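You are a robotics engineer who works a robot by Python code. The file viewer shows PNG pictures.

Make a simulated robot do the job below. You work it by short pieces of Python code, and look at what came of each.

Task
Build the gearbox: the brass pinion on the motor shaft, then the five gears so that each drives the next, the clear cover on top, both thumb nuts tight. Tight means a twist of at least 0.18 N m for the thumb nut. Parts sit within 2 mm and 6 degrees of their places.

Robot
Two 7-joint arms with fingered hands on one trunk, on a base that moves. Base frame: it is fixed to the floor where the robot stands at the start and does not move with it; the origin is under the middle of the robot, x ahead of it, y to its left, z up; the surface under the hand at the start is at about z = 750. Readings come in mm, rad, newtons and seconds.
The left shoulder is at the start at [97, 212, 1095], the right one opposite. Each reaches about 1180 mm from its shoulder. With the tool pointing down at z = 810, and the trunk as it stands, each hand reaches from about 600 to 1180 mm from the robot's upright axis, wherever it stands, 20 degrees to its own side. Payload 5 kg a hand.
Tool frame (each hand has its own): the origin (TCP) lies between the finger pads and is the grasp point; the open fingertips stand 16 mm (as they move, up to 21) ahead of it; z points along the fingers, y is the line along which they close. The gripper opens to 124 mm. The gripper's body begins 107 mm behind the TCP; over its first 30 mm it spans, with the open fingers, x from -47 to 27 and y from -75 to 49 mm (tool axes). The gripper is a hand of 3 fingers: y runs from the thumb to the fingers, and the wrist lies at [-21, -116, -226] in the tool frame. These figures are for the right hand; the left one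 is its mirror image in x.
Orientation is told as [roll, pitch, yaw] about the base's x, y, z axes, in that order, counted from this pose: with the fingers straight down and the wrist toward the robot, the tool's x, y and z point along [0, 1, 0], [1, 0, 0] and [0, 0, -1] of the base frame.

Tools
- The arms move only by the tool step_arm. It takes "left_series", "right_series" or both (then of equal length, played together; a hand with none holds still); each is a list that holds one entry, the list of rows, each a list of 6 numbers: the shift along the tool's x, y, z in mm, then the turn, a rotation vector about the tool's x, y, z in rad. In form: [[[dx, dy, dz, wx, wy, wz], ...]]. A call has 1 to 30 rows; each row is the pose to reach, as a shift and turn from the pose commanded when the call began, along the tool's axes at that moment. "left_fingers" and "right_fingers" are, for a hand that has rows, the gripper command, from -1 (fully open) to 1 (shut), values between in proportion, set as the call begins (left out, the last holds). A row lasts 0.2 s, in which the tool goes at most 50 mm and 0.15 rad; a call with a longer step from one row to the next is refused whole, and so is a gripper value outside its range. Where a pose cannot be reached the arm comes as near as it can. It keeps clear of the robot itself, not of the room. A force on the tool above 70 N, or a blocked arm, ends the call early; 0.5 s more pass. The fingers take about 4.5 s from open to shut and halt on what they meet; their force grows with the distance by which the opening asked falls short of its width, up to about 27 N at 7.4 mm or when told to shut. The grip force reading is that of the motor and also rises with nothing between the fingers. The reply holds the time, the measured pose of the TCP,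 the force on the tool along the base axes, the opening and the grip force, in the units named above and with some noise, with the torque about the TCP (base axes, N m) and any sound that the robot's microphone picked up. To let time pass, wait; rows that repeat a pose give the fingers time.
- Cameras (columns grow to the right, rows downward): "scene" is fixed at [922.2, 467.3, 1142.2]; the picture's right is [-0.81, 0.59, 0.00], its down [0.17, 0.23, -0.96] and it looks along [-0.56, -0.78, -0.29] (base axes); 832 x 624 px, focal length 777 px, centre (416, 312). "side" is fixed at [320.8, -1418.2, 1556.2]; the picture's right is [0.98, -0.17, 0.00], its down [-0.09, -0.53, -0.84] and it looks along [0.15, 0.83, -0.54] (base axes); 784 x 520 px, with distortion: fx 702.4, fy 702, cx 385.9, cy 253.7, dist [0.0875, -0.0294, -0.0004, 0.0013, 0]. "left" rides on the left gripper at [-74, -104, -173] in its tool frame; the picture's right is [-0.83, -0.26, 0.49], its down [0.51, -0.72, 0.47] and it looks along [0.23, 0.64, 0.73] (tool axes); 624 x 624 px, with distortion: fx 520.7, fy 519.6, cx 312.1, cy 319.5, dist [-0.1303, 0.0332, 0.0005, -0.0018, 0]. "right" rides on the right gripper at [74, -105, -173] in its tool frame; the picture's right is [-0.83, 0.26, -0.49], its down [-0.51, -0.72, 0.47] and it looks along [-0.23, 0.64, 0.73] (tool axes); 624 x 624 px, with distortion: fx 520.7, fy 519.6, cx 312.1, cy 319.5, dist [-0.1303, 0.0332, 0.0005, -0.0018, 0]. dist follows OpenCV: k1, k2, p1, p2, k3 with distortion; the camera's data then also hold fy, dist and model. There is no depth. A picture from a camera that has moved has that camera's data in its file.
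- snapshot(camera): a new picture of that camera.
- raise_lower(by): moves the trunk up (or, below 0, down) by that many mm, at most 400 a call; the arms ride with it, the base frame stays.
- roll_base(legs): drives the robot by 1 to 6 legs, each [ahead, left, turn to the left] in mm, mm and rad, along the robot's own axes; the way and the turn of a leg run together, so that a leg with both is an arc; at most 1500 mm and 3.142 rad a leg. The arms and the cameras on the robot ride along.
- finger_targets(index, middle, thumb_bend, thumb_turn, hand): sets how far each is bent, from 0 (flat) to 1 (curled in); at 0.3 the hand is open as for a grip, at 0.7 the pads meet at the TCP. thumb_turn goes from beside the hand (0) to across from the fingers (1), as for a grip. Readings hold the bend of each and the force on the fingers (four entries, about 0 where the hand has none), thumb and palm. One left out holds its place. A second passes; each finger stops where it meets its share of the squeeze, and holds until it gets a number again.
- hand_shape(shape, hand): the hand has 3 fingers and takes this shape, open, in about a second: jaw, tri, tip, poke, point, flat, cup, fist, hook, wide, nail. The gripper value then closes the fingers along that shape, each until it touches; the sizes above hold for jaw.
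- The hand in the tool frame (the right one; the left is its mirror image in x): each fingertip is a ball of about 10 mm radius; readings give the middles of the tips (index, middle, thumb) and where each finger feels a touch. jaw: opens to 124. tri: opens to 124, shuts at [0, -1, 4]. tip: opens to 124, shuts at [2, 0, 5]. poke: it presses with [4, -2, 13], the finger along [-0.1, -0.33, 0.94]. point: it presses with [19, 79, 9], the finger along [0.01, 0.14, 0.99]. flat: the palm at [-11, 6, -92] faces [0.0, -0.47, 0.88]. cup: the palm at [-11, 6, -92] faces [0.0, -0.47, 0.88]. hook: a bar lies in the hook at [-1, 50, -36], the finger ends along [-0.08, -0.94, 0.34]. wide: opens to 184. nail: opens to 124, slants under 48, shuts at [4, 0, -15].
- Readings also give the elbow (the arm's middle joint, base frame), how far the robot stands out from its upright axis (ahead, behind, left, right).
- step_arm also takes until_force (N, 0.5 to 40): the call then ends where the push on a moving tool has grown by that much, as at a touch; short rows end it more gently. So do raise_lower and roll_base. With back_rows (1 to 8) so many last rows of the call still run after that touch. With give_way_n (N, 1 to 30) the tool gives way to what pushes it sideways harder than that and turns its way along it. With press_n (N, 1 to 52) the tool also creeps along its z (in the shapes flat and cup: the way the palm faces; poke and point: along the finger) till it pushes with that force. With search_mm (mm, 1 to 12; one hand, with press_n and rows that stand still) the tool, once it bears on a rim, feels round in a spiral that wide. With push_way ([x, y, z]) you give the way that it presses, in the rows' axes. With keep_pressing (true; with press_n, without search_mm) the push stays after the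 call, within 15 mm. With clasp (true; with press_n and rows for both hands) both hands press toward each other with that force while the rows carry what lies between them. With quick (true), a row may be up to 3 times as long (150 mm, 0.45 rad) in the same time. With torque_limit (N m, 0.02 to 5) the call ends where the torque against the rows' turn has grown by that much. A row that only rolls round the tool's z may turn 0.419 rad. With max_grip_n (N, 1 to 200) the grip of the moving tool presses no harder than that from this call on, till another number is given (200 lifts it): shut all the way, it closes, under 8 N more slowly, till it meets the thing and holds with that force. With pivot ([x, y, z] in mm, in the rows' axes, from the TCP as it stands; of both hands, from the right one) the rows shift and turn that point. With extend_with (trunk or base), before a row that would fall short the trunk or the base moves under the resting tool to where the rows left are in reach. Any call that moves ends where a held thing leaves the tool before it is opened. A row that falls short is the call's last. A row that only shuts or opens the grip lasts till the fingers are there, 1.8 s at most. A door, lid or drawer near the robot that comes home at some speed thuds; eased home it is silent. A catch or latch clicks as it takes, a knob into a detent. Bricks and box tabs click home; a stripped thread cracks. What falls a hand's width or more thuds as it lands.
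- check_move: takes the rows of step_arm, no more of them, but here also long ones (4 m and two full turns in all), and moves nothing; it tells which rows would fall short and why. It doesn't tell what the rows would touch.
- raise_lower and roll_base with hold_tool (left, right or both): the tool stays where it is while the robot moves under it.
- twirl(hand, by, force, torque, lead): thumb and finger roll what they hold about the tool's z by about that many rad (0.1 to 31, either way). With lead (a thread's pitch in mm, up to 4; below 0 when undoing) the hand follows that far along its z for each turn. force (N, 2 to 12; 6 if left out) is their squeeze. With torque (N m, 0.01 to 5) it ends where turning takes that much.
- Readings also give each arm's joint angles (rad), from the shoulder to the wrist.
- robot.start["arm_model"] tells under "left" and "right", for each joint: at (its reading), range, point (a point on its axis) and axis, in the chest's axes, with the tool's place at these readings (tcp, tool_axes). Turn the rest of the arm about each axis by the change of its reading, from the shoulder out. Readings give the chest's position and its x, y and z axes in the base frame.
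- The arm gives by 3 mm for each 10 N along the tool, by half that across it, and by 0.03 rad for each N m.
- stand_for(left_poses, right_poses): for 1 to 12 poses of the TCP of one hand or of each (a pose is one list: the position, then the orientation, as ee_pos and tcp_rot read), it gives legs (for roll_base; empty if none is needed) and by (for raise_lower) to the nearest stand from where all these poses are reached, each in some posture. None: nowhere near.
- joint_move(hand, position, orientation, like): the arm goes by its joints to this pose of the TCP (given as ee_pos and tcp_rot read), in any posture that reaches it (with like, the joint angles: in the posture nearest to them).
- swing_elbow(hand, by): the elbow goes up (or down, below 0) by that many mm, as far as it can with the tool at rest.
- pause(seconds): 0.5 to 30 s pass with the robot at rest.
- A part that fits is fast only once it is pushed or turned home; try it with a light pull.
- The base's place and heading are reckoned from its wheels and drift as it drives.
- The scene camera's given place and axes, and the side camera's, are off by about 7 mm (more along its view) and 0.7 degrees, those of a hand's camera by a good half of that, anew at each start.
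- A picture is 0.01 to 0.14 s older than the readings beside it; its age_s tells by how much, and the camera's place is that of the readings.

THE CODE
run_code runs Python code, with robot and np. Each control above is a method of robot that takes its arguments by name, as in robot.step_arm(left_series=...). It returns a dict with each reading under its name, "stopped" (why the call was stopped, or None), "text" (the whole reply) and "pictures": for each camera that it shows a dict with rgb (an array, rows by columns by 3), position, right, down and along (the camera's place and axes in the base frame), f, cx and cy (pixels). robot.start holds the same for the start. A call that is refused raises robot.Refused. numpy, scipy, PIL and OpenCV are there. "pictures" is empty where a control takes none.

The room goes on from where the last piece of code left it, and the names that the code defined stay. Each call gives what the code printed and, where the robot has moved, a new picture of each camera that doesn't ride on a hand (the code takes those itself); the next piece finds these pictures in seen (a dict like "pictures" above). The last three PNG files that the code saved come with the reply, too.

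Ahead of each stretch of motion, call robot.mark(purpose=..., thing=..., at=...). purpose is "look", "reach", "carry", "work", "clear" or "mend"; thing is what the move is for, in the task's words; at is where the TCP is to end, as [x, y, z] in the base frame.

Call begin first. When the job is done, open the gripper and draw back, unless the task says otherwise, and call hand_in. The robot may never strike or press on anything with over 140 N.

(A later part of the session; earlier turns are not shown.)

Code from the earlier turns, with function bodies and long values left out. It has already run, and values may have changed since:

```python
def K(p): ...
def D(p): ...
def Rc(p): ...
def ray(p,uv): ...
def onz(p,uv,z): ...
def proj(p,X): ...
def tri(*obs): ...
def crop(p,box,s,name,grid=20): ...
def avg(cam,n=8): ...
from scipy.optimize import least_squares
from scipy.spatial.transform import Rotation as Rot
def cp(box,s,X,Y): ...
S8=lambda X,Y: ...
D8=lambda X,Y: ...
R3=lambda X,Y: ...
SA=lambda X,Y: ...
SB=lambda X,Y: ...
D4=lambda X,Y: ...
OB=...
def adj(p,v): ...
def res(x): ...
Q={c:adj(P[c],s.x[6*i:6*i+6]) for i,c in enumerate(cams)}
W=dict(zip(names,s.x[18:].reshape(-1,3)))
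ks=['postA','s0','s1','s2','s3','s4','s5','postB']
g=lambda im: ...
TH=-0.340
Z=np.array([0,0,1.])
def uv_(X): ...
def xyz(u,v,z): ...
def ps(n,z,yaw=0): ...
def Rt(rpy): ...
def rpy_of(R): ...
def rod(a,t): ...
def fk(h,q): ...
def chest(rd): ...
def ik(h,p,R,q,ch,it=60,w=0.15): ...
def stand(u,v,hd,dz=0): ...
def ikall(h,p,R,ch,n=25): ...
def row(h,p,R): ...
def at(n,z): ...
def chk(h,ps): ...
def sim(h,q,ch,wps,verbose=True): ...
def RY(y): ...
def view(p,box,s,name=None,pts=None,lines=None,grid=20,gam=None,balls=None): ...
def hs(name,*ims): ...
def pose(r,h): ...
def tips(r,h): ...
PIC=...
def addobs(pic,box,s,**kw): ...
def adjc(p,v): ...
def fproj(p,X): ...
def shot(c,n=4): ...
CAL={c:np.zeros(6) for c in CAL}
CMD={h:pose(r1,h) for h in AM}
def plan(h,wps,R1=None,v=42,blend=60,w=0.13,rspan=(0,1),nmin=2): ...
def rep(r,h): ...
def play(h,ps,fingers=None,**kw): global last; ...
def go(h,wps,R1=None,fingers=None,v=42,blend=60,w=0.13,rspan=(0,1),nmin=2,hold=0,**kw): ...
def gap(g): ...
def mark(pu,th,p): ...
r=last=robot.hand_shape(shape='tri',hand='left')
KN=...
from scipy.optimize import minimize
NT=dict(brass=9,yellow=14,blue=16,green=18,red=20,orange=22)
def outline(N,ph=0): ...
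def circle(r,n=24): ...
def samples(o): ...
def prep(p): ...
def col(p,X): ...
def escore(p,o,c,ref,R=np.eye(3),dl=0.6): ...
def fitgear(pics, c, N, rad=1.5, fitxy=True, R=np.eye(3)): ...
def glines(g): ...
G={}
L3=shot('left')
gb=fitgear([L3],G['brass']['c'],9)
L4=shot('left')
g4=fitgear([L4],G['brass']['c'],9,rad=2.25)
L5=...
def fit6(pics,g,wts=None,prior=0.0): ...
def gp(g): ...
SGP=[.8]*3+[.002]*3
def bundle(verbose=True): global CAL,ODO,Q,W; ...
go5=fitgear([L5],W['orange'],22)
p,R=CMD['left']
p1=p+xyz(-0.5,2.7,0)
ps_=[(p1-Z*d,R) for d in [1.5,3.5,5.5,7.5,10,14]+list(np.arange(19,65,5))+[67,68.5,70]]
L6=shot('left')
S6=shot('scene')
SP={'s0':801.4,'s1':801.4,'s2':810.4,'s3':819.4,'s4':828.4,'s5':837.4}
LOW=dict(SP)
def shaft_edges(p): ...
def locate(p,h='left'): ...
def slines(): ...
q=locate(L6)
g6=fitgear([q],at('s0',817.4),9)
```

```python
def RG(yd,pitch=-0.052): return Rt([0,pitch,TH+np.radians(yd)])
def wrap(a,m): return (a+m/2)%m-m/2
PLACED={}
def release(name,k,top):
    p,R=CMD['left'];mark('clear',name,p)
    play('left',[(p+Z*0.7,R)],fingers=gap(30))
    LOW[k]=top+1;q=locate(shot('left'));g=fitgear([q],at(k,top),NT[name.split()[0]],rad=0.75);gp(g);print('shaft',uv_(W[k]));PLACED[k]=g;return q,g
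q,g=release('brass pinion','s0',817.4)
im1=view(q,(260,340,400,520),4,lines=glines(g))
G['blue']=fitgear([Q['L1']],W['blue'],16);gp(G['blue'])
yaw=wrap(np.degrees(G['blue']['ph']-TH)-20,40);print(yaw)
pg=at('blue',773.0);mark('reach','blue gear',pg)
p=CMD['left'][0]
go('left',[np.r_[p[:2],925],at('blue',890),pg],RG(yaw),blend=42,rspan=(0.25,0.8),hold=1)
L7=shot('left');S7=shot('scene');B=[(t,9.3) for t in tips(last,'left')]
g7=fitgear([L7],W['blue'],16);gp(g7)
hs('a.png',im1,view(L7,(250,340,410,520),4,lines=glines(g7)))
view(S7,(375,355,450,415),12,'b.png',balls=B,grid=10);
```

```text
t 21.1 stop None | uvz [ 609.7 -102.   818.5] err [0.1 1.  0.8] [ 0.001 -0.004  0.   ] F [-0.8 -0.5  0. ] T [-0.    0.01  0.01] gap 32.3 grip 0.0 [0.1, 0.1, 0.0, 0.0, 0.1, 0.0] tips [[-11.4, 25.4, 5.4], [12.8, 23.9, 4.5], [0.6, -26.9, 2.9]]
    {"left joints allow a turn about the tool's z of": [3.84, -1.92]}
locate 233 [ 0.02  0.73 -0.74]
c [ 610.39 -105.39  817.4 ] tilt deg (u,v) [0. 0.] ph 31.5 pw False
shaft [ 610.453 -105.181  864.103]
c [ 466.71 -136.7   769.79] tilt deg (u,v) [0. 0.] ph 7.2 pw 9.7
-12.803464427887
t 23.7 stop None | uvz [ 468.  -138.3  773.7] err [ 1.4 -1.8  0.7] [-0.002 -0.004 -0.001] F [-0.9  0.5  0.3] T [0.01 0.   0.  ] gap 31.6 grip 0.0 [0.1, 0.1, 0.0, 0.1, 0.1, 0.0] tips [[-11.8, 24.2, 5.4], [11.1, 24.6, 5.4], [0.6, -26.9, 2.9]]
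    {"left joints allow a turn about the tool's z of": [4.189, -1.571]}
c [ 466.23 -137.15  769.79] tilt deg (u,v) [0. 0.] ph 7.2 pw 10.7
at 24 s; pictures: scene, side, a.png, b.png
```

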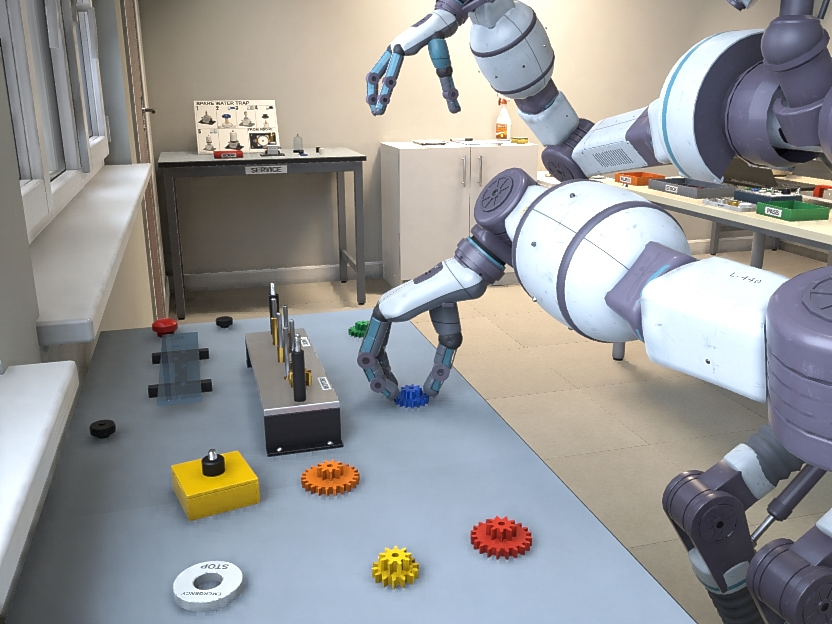

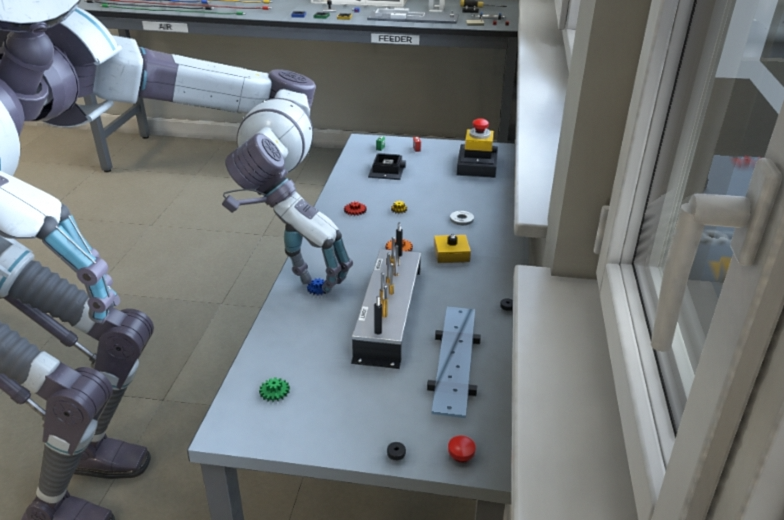

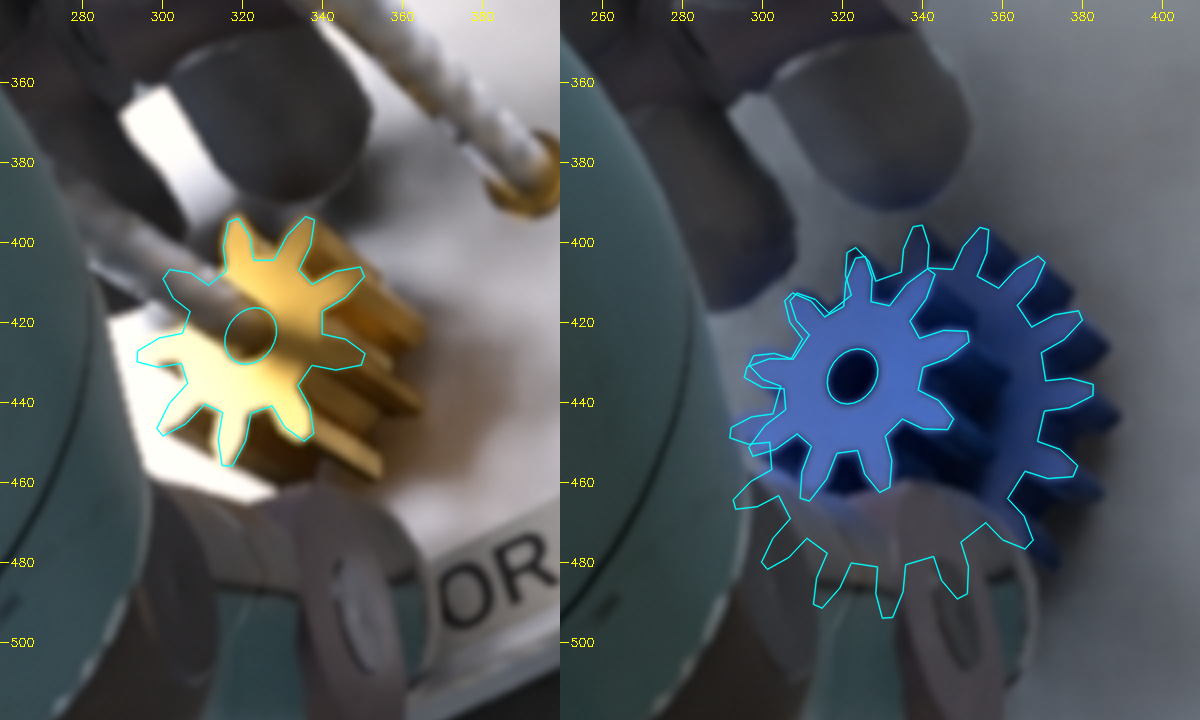

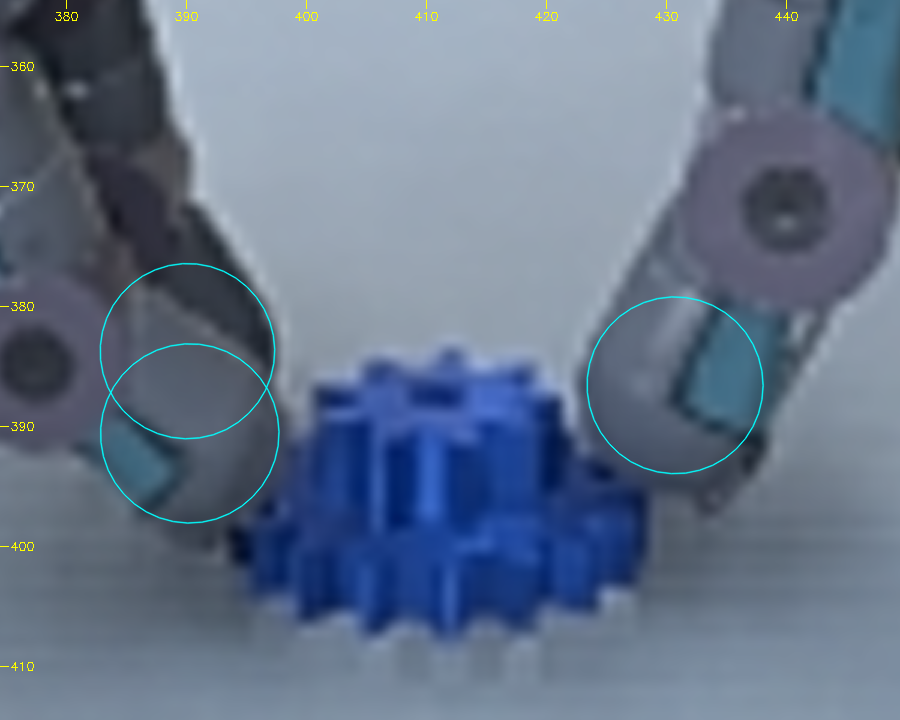

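```python
def orth(M): a,_,b=np.linalg.svd(M);return a@b
MNT={'left':(np.array([-73.7,-104.3,-173]),orth(np.array([[-0.831,-0.2615,0.491],[0.5066,-0.7212,0.4725],[0.2305,0.6415,0.7316]])))}
MNT['right']=(np.array([73.7,-104.7,-173]),orth(np.array([[-0.831,0.2615,-0.491],[-0.5066,-0.7212,0.4725],[-0.2305,0.6415,0.7316]])))
def toolof(p,h='left'):
    R=Rc(p['raw']).T;Rq=Rc(p).T@Rot.from_rotvec(-CAL[h][3:]).as_matrix();pos=p['position']-Rq@CAL[h][:3]
    Rtool=Rq@MNT[h][1];return pos-Rtool@MNT[h][0],Rtool
def intool(p,X,h='left'): t,R=toolof(p,h);return R.T@(X-t)
print(intool(L3,gb['c']),intool(L4,g4['c']),intool(dict(Q['L5'],raw=L5['raw']),W['held5']),intool(L7,g7['c']))
d=intool(L7,g7['c']);p,R=CMD['left'];p=p+R@np.array([d[0],d[1]-0.2,0])*[1,1,0]
play('left',[(p,R)]*2,fingers=1,max_grip_n=13)
L8=shot('left');S8=shot('scene');g8=fitgear([L8],g7['c'],16);gp(g8);g8b=fit6([L8],g8,prior=100);gp(g8b);print(intool(L8,g8['c']))
hs('a.png',view(L8,(270,350,400,510),4.5,lines=glines(g8)),view(S8,(380,360,445,415),11,grid=10));
```

```text
[-0.934 -0.138  1.113] [-1.561 -1.     0.434] [-3.81   0.323  0.246] [-0.682 -1.68   3.464]
t 24.5 stop None | uvz [ 464.1 -138.   772. ] err [-0.5 -1.2 -1. ] [-0.004 -0.003 -0.001] F [ 0.4 -0.1  0.7] T [-0.04  0.02  0.02] gap 22.7 grip 1.6 [0.6, 0.1, 0.0, 0.0, 1.2, 0.0] tips [[-11.2, 17.2, 5.0], [13.4, 22.8, 5.4], [-0.1, -23.4, 2.8]]
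    {'left_touch': [[-7.8, 9.9, 7.3], None, [0.3, -21.0, 13.4]], "left joints allow a turn about the tool's z of": [4.189, -1.571]}
c [ 465.8  -135.15  769.79] tilt deg (u,v) [0. 0.] ph 13.7 pw 17.3
c [ 465.49 -135.4   770.19] tilt deg (u,v) [-1.2  0. ] ph 13.4 pw 17.0
[1.689 0.575 3.497]
at 24 s; pictures: scene, side, a.png
```

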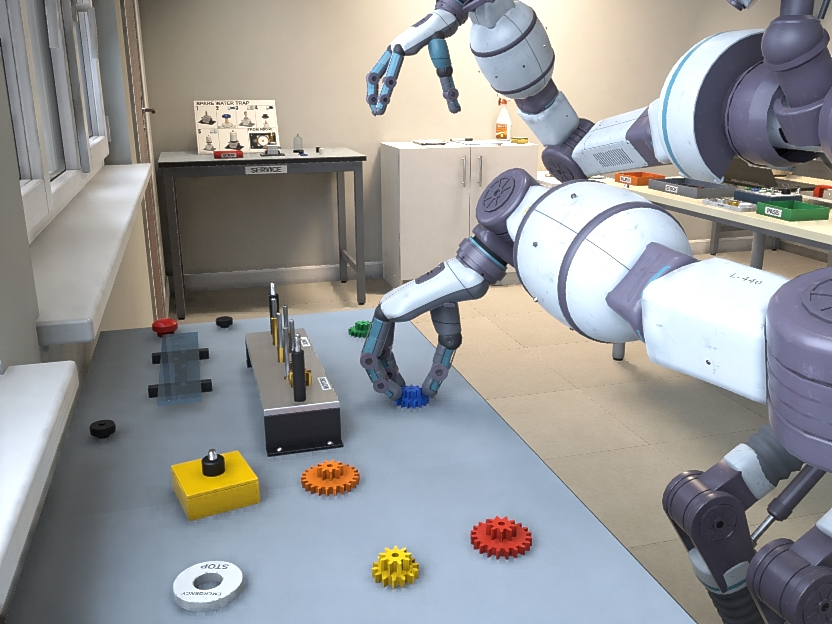

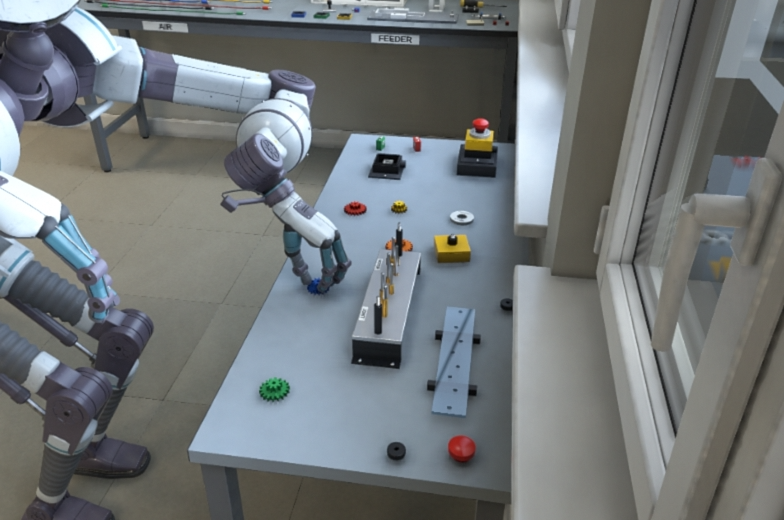

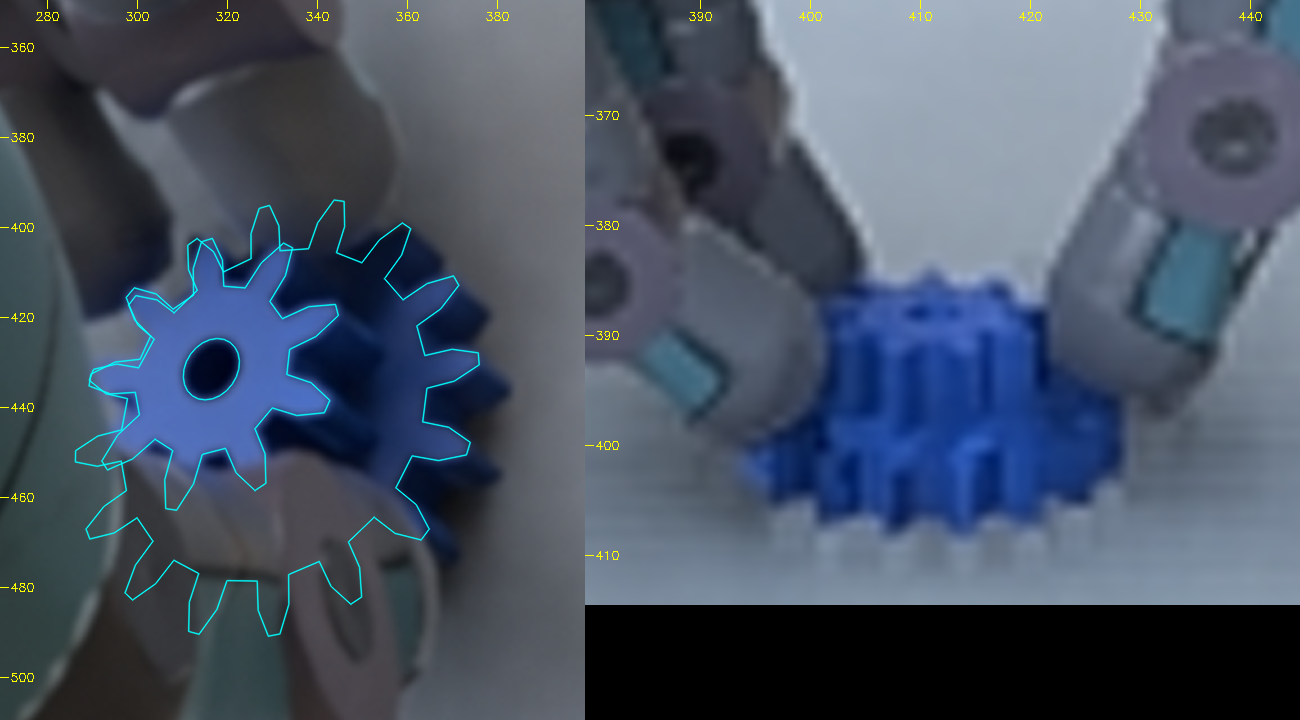

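```python
p,R=CMD['left'];p=p+Z*0.8
play('left',[(p,R)]*5,fingers=1,max_grip_n=13)
L8=shot('left');S8=shot('scene');g8=fitgear([L8],g7['c'],16,rad=3);gp(g8);g8b=fit6([L8],g8,prior=100);gp(g8b);print(intool(L8,g8['c']))
hs('a.png',view(L8,(270,350,400,510),4.5,lines=glines(g8)),view(S8,(380,360,445,415),11,grid=10));
```

```text
t 25.7 stop None | uvz [ 465.9 -137.9  773.6] err [ 1.2 -1.1 -0.2] [-0.004 -0.003 -0.001] F [ 0.5 -0.3  1. ] T [-0.02 -0.02 -0.01] gap 15.5 grip 9.1 [4.2, 4.3, 0.1, 0.0, 6.9, 0.1] tips [[-12.5, 12.9, 5.4], [13.7, 18.4, 5.2], [-0.4, -19.1, 3.0]]
    {'left_mean force': [0.39, -0.11, 0.53], 'left_touch': [[-8.3, 7.4, 5.9], [9.3, 13.0, 6.0], [-0.3, -10.5, 4.8]], 'right_mean force': [-0.53, -0.22, 0.03], "left joints allow a turn about the tool's z of": [4.189, -1.571]}
c [ 467.55 -135.75  769.79] tilt deg (u,v) [0. 0.] ph 36.0 pw 21.2
c [ 467.48 -135.75  769.88] tilt deg (u,v) [-1.8 -0.5] ph 36.5 pw 21.7
[2.175 0.411 3.971]
at 26 s; pictures: scene, side, a.png
```

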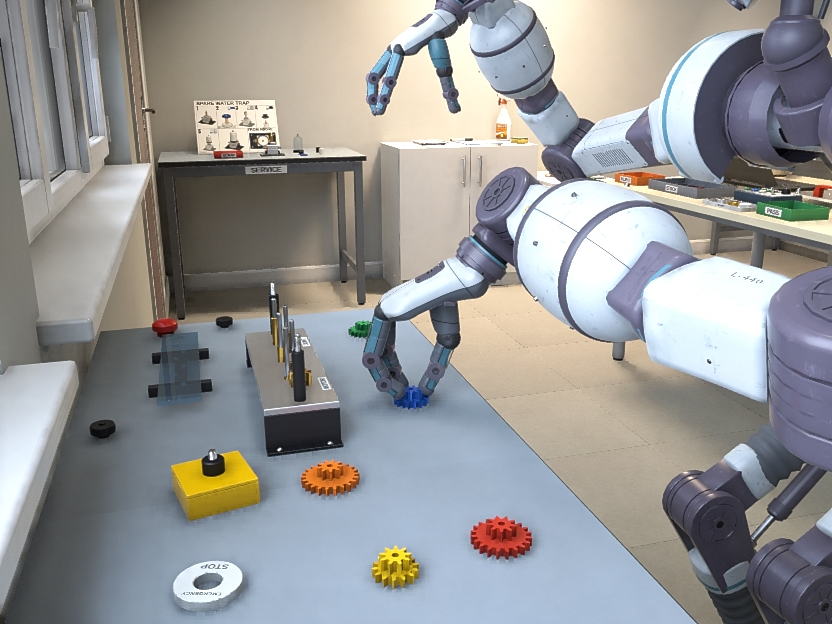

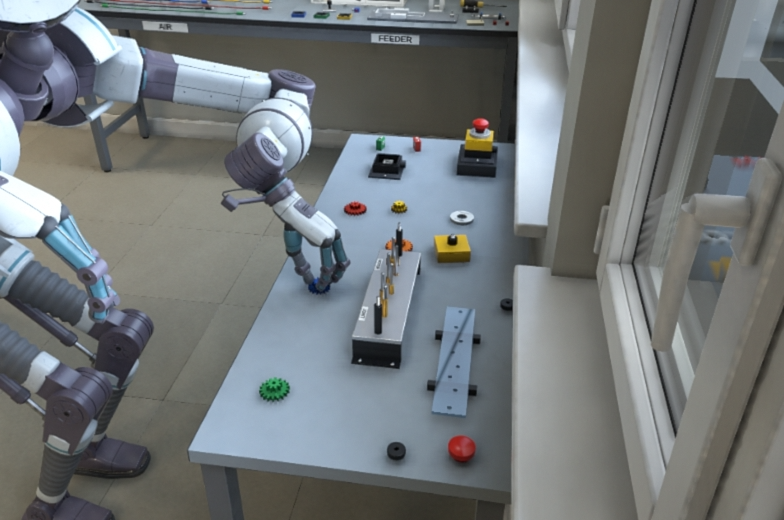

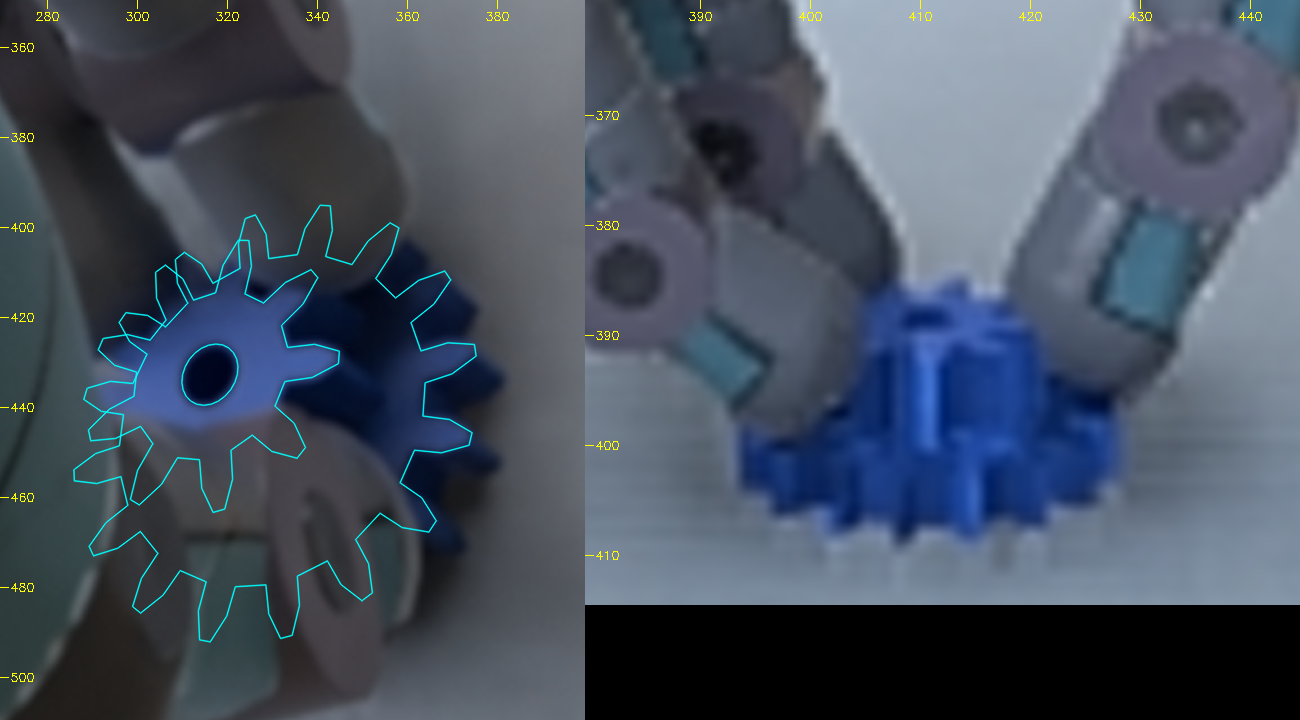

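```python
def mesh_pw(k,N):
    a='s%d'%(int(k[1])-1);d=W[k]-W[a];al=np.arctan2(d[1],d[0]);fa=(PLACED[a]['ph']-al)/(2*np.pi/9)
    return (al+np.pi+(0.5-fa)*2*np.pi/N)%(2*np.pi/N)
def Rz(a): return Rot.from_euler('z',a).as_matrix()
def yawof(R): return rpy_of(R)[2]-TH
def carry(name,k,g,pic,want=0,via=None):
    global HOLD
    p,R=CMD['left'];N=g['N'];d=intool(pic,g['c'])
    da=mesh_pw(k,N)-g['pw'];da=wrap(da+yawof(R)-np.radians(want),2*np.pi/N)-yawof(R)+np.radians(want)
    R1=Rz(da)@R;t=at(k,889)-R1@d;print('yaw',np.degrees(yawof(R1)));HOLD=d
    mark('carry',name,t-Z*(870-SP[k]))
    go('left',[np.r_[p[:2],922],np.r_[t[:2],922],t],R1,blend=65,rspan=(0.15,0.8),hold=1)
def hover(k,N):
    global LH,SH,DH,GH
    LH=locate(shot('left'));SH=shot('scene',6);DH=shot('side',6);t,R=toolof(LH)
    g=fitgear([LH],t+R@HOLD,N,rad=3);gp(g);g1=fit6([LH],g,prior=100);gp(g1);GH=fit6([LH,SH,DH],g1,wts=[1,.6,.4],prior=20);gp(GH)
    print('shaft',uv_(W[k]),'want pw',np.degrees(mesh_pw(k,N)-TH)%(360/N),'in tool',intool(LH,GH['c']),HOLD)
    ln=glines(GH);lb=[outline(N,GH['pw'])@GH['R'].T+GH['c']-19*GH['R'][:,2]]
    a=proj(SH,GH['c']-9*Z).astype(int);b=proj(DH,GH['c']-9*Z).astype(int)
    hs('a.png',view(LH,(275,330,460,510),4,lines=ln+slines()),np.vstack([view(SH,(a[0]-32,a[1]-18,a[0]+32,a[1]+22),9,grid=10),view(SH,(a[0]-32,a[1]-18,a[0]+32,a[1]+22),9,grid=10,lines=ln+lb,pts=[W[k]])]))
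carry('blue gear','s1',g8,L8,want=5)
hover('s1',16)
```

```text
yaw 7.2329272245236895
t 28.0 stop None | uvz [ 619.9 -135.4  893.7] err [-0.9  1.6  0.8] [ 0.003 -0.005 -0.001] F [0.5 0.1 0.2] T [-0.03 -0.01  0.01] gap 13.8 grip 8.9 [3.4, 5.3, 0.0, 0.0, 8.0, 0.1] tips [[-11.8, 12.7, 4.2], [12.3, 17.3, 3.9], [0.1, -19.6, 3.5]]
    {'left_touch': [[-9.0, 6.0, 6.9], [10.2, 12.4, 7.5], [0.9, -11.1, 5.9]], "left joints allow a turn about the tool's z of": [4.014, -1.92]}
locate 263 [-1.33  0.01 -1.43]
c [ 619.65 -132.66  890.03] tilt deg (u,v) [0. 0.] ph 17.1 pw 17.6
c [ 619.56 -132.85  890.16] tilt deg (u,v) [-4.5 -2.3] ph 16.4 pw 16.9
c [ 620.63 -131.98  888.3 ] tilt deg (u,v) [-3.8 -1.5] ph 16.3 pw 16.9
shaft [ 621.063 -134.791  864.102] want pw 18.735830072251154 in tool [2.577 0.469 5.701] [2.175 0.411 3.971]
at 28 s; pictures: scene, side, a.png
```

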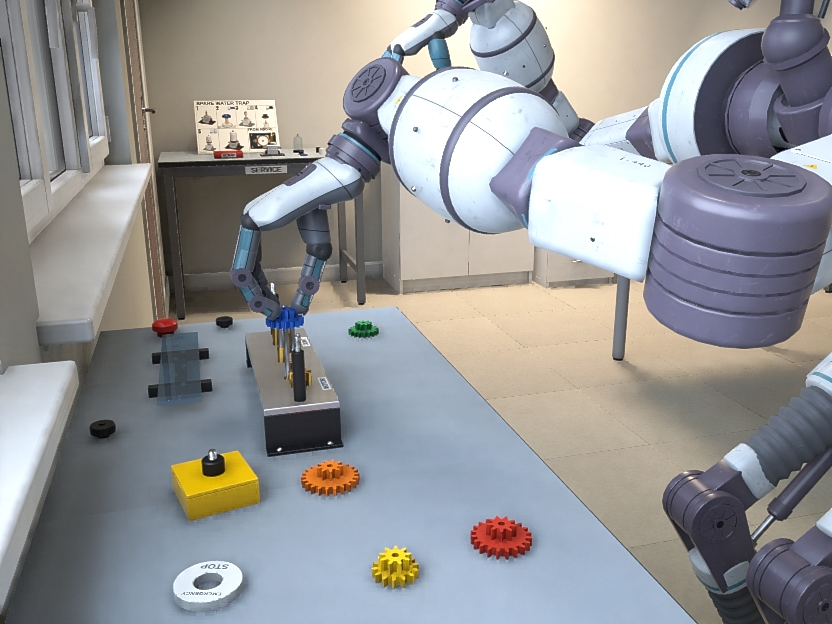

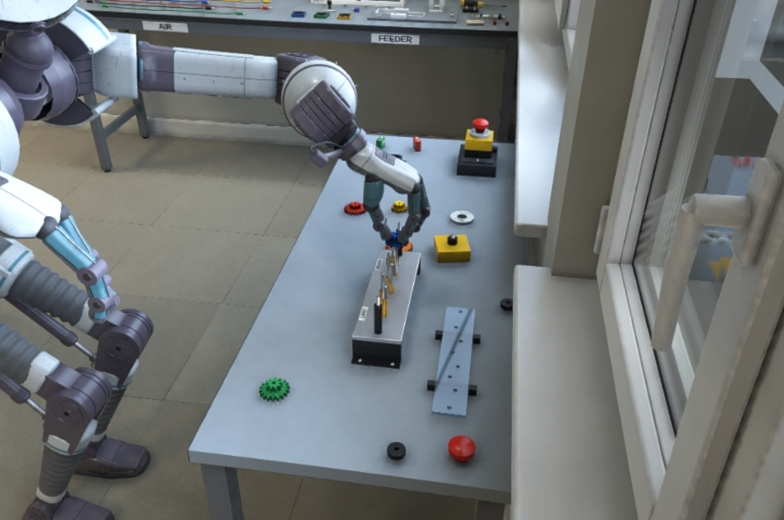

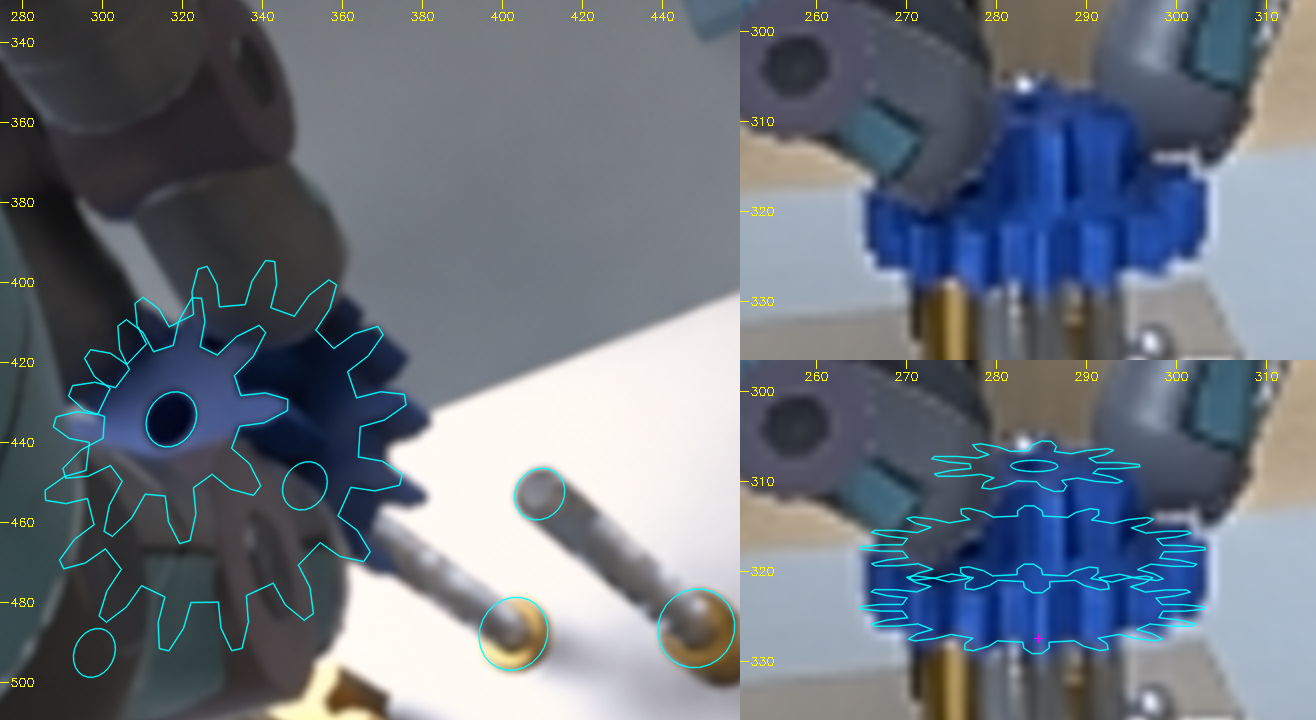

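```python
def insert(k,g,pic,kt=0.8,over=1.0,uf=6):
    global LI,SI,GI
    p,R=CMD['left'];t,_=toolof(pic);N=g['N'];ax=g['R'][:,2]
    da=wrap(mesh_pw(k,N)-g['pw'],2*np.pi/N);M=Rz(da)@Rot.from_rotvec(kt*np.cross(ax,Z)).as_matrix()
    b=g['c']-19*ax;t1=at(k,b[2])-M@(b-t);p1=p+(t1-t);R1=M@R;print('shift',uv_(t1-t).round(1),'da',np.degrees(da))
    h=b[2]-864.1;tot=b[2]-SP[k]+over
    ds=[h*.2,h*.55,h*.9,h+1.5,h+4]+list(np.arange(h+8,tot-3,4.8))+[tot-1.8,tot]
    play('left',[(p1-Z*d,R1) for d in ds],until_force=uf)
    if last['stopped']: CMD['left']=(CMD['left'][0],R1)
    LOW[k]=SP[k]+20;LI=locate(shot('left'));SI=shot('scene');t,Rr=toolof(LI)
    c=t+Rr@intool(pic,g['c']);GI=fitgear([LI],at(k,c[2]),N);gp(GI);print('seat',SP[k]+19,'by ray',zray(LI,GI['c'],k),'want pw',np.degrees(mesh_pw(k,N)-TH)%(360/N))
    a=proj(SI,at(k,SP[k]+15)).astype(int)
    hs('a.png',view(LI,(275,330,460,510),4,lines=glines(GI)),view(SI,(a[0]-40,a[1]-40,a[0]+40,a[1]+40),9,grid=10))
def zray(p,c,k):
    o=p['position'];d=c-o;s=((W[k]-o)[:2]@d[:2])/(d[:2]@d[:2]);X=o+s*d;return round(X[2],1),round(np.linalg.norm((X-W[k])[:2]),1)
insert('s1',GH,LH)
```

```text
shift [ 0.6 -2.8  0.1] da 1.874851541068129
t 32.0 stop None | uvz [ 620.6 -139.3  826.9] err [-0.7  0.5  2.8] [-0.006 -0.008 -0.001] F [-1.9  0.1  5.5] T [-0.01  0.01  0.02] gap 13.7 grip 13.0 [4.4, 7.8, 0.1, 0.0, 12.8, 0.0] tips [[-11.8, 12.2, 5.9], [12.7, 17.7, 3.7], [0.5, -19.6, 3.0]]
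    {'left_touch': [[-9.1, 5.2, 6.5], [10.1, 11.9, 6.1], [1.4, -13.0, 6.5]], "left joints allow a turn about the tool's z of": [4.014, -1.92]}
locate 152 [ 0.37  1.49 -0.18]
c [ 620.36 -135.63  821.14] tilt deg (u,v) [0. 0.] ph 19.2 pw 0.2
seat 820.4 by ray (np.float64(819.6), np.float64(0.1)) want pw 18.735830072251154
at 32 s; pictures: scene, side, a.png
```

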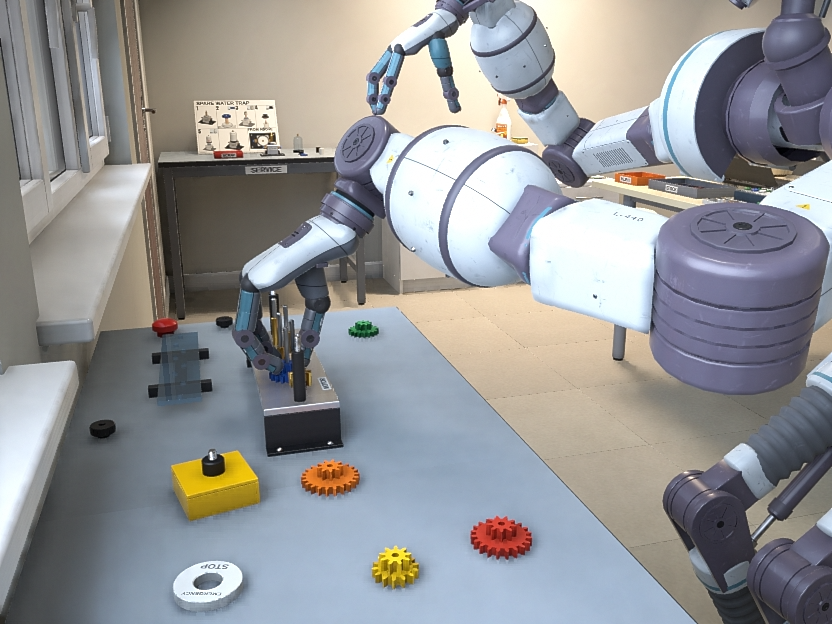

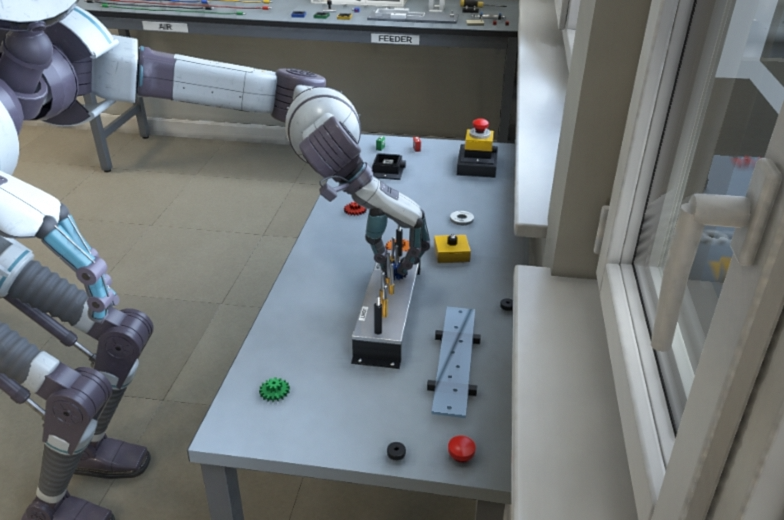

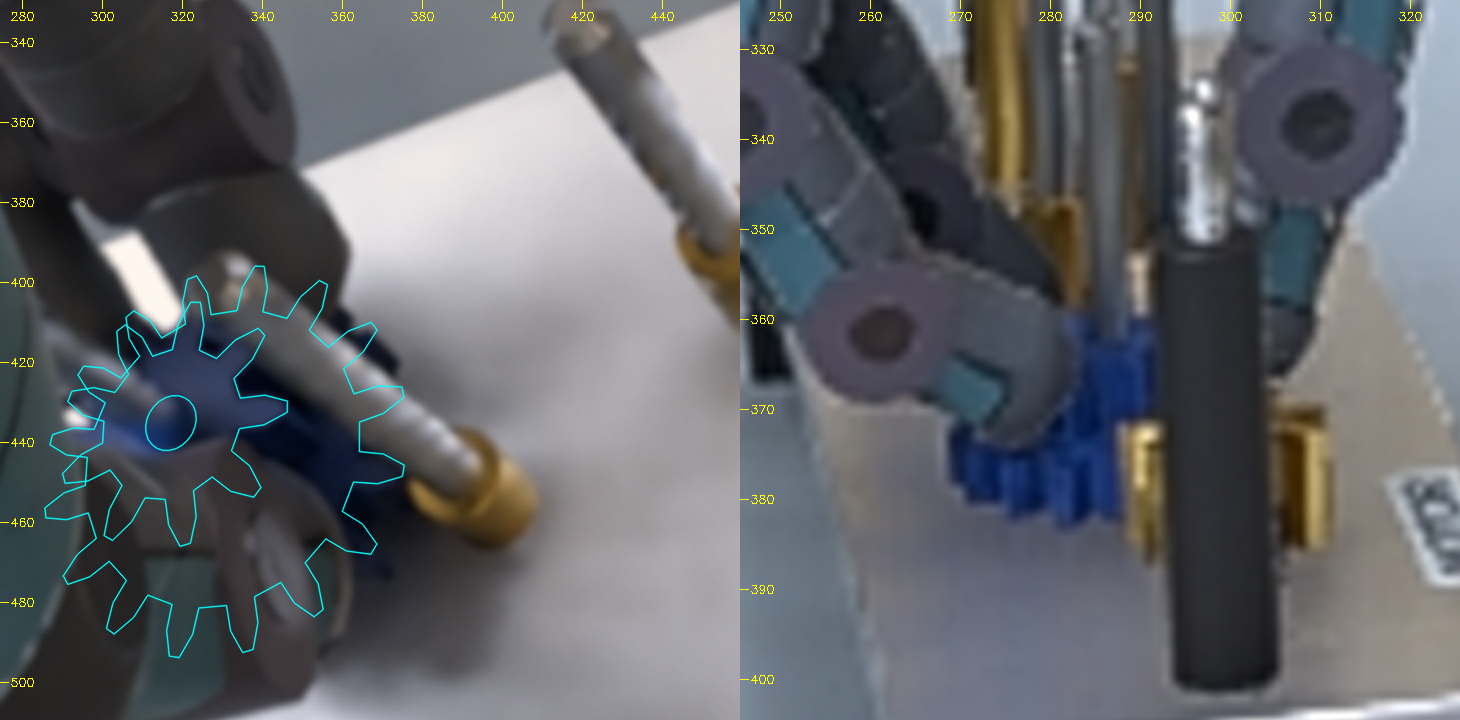

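```python
def reach(name,want=0,zg=773.6):
    global LG,GG
    n=name.split()[0];c=onz(Q['scene'],proj(Q['scene'],W[n]),769.5) if n in('red',) else at(n,769.5)
    g=fitgear([Q['scene']],onz(Q['scene'],proj(Q['scene'],W[n]),769.5),NT[n]) if n not in('orange','green') else G[n];gp(g)
    yaw=want+wrap(np.degrees(g['ph']-TH)-10-want,20);print('yaw',yaw)
    pg=np.r_[c[:2],zg];mark('reach',name,pg);p=CMD['left'][0]
    go('left',[np.r_[p[:2],925],np.r_[c[:2],890],pg],RG(yaw),blend=42,rspan=(0.25,0.8),hold=1)
    LG=shot('left');GG=fitgear([LG],c,NT[n],rad=3);gp(GG);print('in tool',intool(LG,GG['c']))
    return view(LG,(250,340,410,520),4,lines=glines(GG))
q,g=release('blue gear','s1',820.4);im1=view(q,(260,340,400,520),4,lines=glines(g)[:2])
im2=reach('yellow gear');hs('a.png',im1,im2);
```

```text
t 34.4 stop None | uvz [ 621.9 -140.3  824.5] err [ 0.6 -0.5 -0.3] [-0.004 -0.007 -0.001] F [ 0.1 -1.2  0.2] T [-0.    0.04  0.02] gap 31.6 grip 0.0 [0.1, 0.0, 0.0, 0.0, 0.1, 0.0] tips [[-12.4, 23.8, 4.5], [11.5, 24.8, 3.7], [0.0, -26.0, 3.2]]
    {"left joints allow a turn about the tool's z of": [4.014, -1.92]}
locate 145 [-0.78  0.87 -1.08]
c [ 620.59 -134.69  820.4 ] tilt deg (u,v) [0. 0.] ph 20.4 pw 0.8
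shaft [ 621.063 -134.791  864.102]
c [578.76 207.26 769.5 ] tilt deg (u,v) [0. 0.] ph 13.6 pw 18.9
yaw 3.6414548528461808
t 38.2 stop None | uvz [580.5 206.8 773.3] err [ 2.   0.1 -0.3] [-0.002 -0.004 -0.001] F [0.6 0.1 0.6] T [0.02 0.02 0.02] gap 31.6 grip 0.1 [0.1, 0.1, 0.0, 0.0, 0.0, 0.0] tips [[-12.4, 23.8, 4.5], [13.0, 25.1, 5.4], [0.0, -26.0, 3.2]]
    {"left joints allow a turn about the tool's z of": [3.665, -2.094]}
c [576.8  206.53 769.5 ] tilt deg (u,v) [0. 0.] ph 13.7 pw 23.9
in tool [-1.86  -1.883  1.692]
at 38 s; pictures: scene, side, a.png
```

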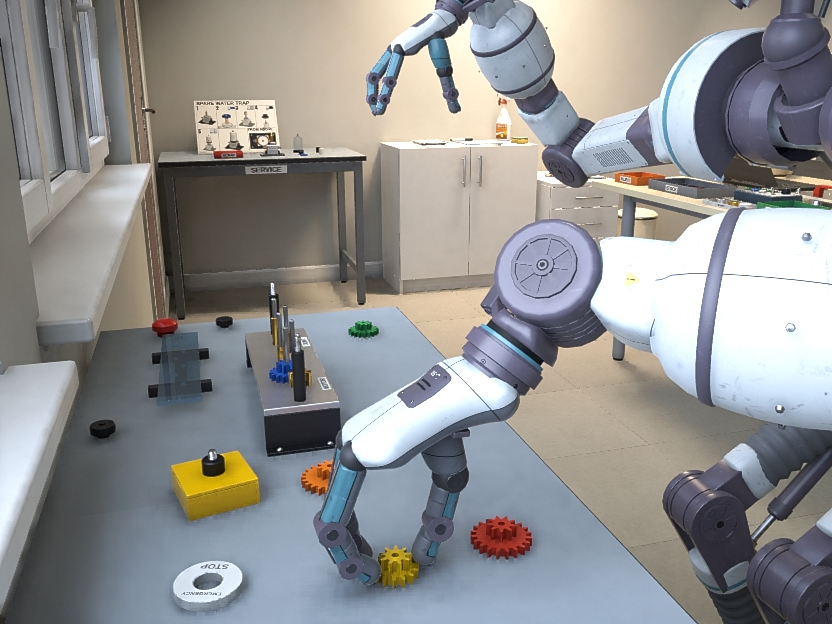

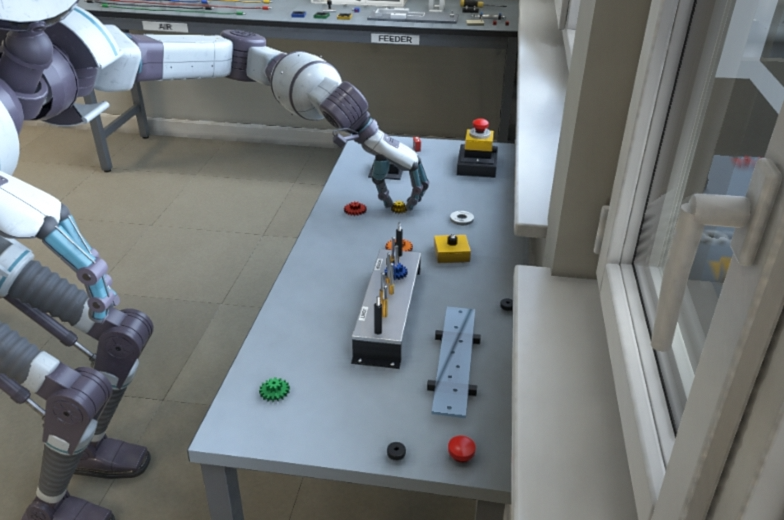

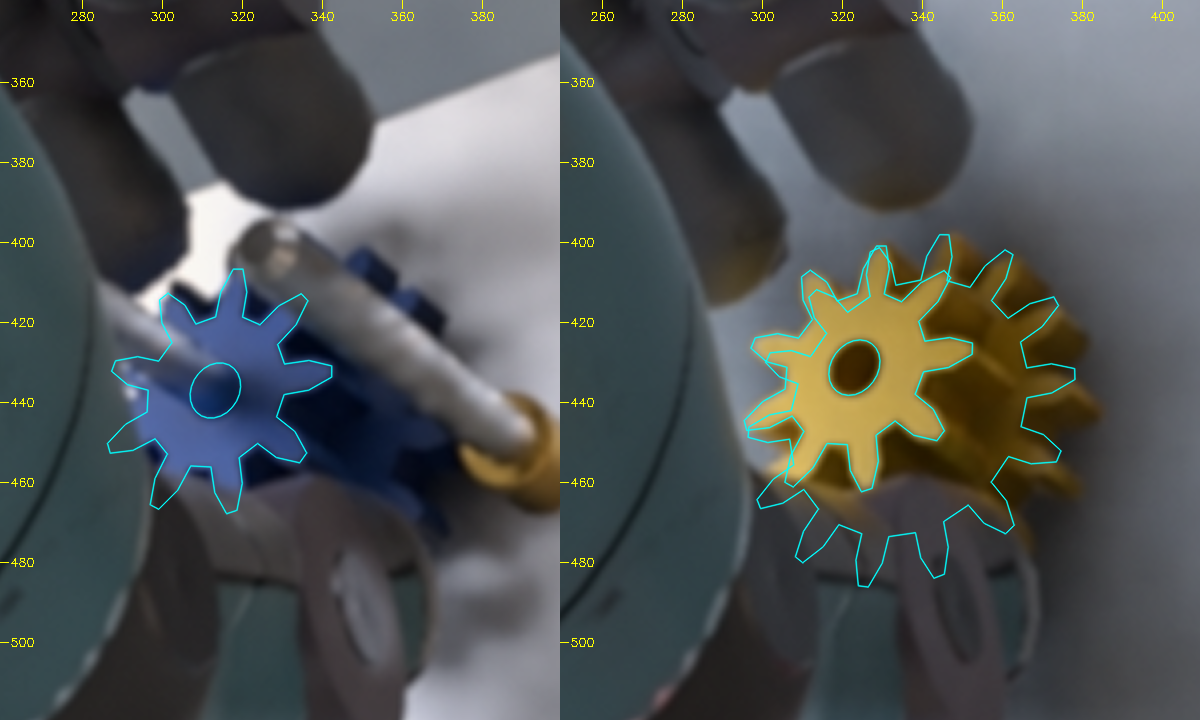

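```python
def atz(pic,X,zt):
    t,R=toolof(pic);o=R.T@(pic['position']-t);d=R.T@(X-t)-o;return o+d*(zt-o[2])/d[2]
def track(g,g0):
    g=dict(g);dd=wrap(g['ph']-g0['ph'],2*np.pi/9);g['pw_seen']=g['pw'];g['pw']=g0['pw']+dd;print('turned by',np.degrees(dd).round(1),'seen-tracked',np.degrees(wrap(g['pw_seen']-g['pw'],2*np.pi/g['N'])).round(1));return g
def grip(g0,off=(0.5,0.3),dz=0,f=13):
    global LC,GC
    d=atz(LG,GG['c'],4.);p,R=CMD['left'];p=p+R@np.array([d[0]-off[0],d[1]-off[1],0])*[1,1,0]+Z*dz;print(d)
    play('left',[(p,R)]*7,fingers=1,max_grip_n=f)
    LC=shot('left');t,Rr=toolof(LC);GC=track(fitgear([LC],t+Rr@[0,0,4.],g0['N'],rad=3),g0);gp(GC);g1=fit6([LC],GC,prior=100);gp(g1);print(intool(LC,GC['c']))
    ff=last['left_finger forces'];ok=12<last['left_finger_gap']<20 and ff[4]>4 and ff[0]+ff[1]>4 and g1['R'][2,2]>0.995
    if not ok: view(LC,(250,340,410,520),4,'b.png',lines=glines(GC))
    return ok
def hover(k,N):
    global LH,SH,DH,GH
    LH=locate(shot('left'));SH=shot('scene',6);DH=shot('side',6);t,R=toolof(LH)
    da=yawof(R)-yawof(toolof(LC)[1])
    g=track(fitgear([LH],t+R@HOLD,N,rad=3),dict(GC,ph=GC['ph']+da,pw=GC['pw']+da));gp(g);g1=fit6([LH],g,prior=100);gp(g1);GH=fit6([LH,SH,DH],g1,wts=[1,.6,.4],prior=20);gp(GH)
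    print('shaft',uv_(W[k]),'want pw',np.degrees(mesh_pw(k,N)-TH)%(360/N),'in tool',intool(LH,GH['c']),HOLD)
    ln=glines(GH);lb=[outline(N,GH['pw'])@GH['R'].T+GH['c']-19*GH['R'][:,2]]
    a=proj(SH,GH['c']-9*Z).astype(int)
    hs('a.png',view(LH,(275,330,460,510),4,lines=ln+lb+slines()),np.vstack([view(SH,(a[0]-32,a[1]-18,a[0]+32,a[1]+22),9,grid=10),view(SH,(a[0]-32,a[1]-18,a[0]+32,a[1]+22),9,grid=10,lines=ln+lb,pts=[W[k]])]))
if grip(G['yellow']):
    carry('yellow gear','s2',GC,LC,want=-3);hover('s2',14)
```

```text
[-0.954 -0.562  4.   ]
t 39.7 stop None | uvz [577.3 206.  772.7] err [-0.4  0.8 -0.9] [-0.002 -0.004 -0.001] F [0.2 0.1 2.4] T [ 0.03 -0.03  0.01] gap 17.8 grip 13.1 [5.0, 8.7, 0.0, 0.0, 13.0, 0.0] tips [[-11.8, 16.2, 5.1], [11.3, 18.3, 5.3], [-0.7, -18.3, 3.4]]
    {'left_mean force': [-0.18, -0.01, 0.79], 'left_touch': [[-8.2, 14.9, 11.1], [11.6, 11.7, 8.0], [1.1, -12.2, 5.0]], 'right_mean force': [0.01, -0.12, 0.15], "left joints allow a turn about the tool's z of": [3.665, -2.094]}
turned by -0.3 seen-tracked 4.7
c [579.56 206.79 768.78] tilt deg (u,v) [0. 0.] ph 13.4 pw 18.7
c [579.52 206.6  768.86] tilt deg (u,v) [-1.5  2.2] ph 11.5 pw 16.9
[1.742 2.095 4.116]
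yaw 6.055942026975988
t 43.1 stop None | uvz [ 607.7 -164.1  892.7] err [-0.4 -0.9 -0.3] [ 0.005 -0.004  0.003] F [ 0.5 -0.3  0.5] T [-0.02  0.02  0.02] gap 16.0 grip 12.6 [3.0, 7.0, 0.0, 0.0, 10.8, 0.0] tips [[-13.1, 13.5, 5.7], [12.8, 17.3, 4.9], [-0.7, -18.3, 3.4]]
    {'left_touch': [[-9.0, 8.4, 5.9], [11.4, 11.9, 5.5], [0.6, -11.3, 4.9]], "left joints allow a turn about the tool's z of": [4.014, -1.92]}
locate 205 [0.11 0.71 0.21]
turned by 0.1 seen-tracked 1.4
c [ 609.4  -160.41  889.08] tilt deg (u,v) [0. 0.] ph 16.0 pw 21.3
c [ 609.11 -160.57  889.32] tilt deg (u,v) [ 0.6 -3.6] ph 18.2 pw 23.6
c [ 608.98 -160.66  889.54] tilt deg (u,v) [ 2.6 -2.2] ph 17.8 pw 23.1
shaft [ 610.263 -161.28   864.104] want pw 21.13851368876052 in tool [1.654 1.71  3.635] [1.742 2.095 4.116]
at 43 s; pictures: scene, side, a.png
```

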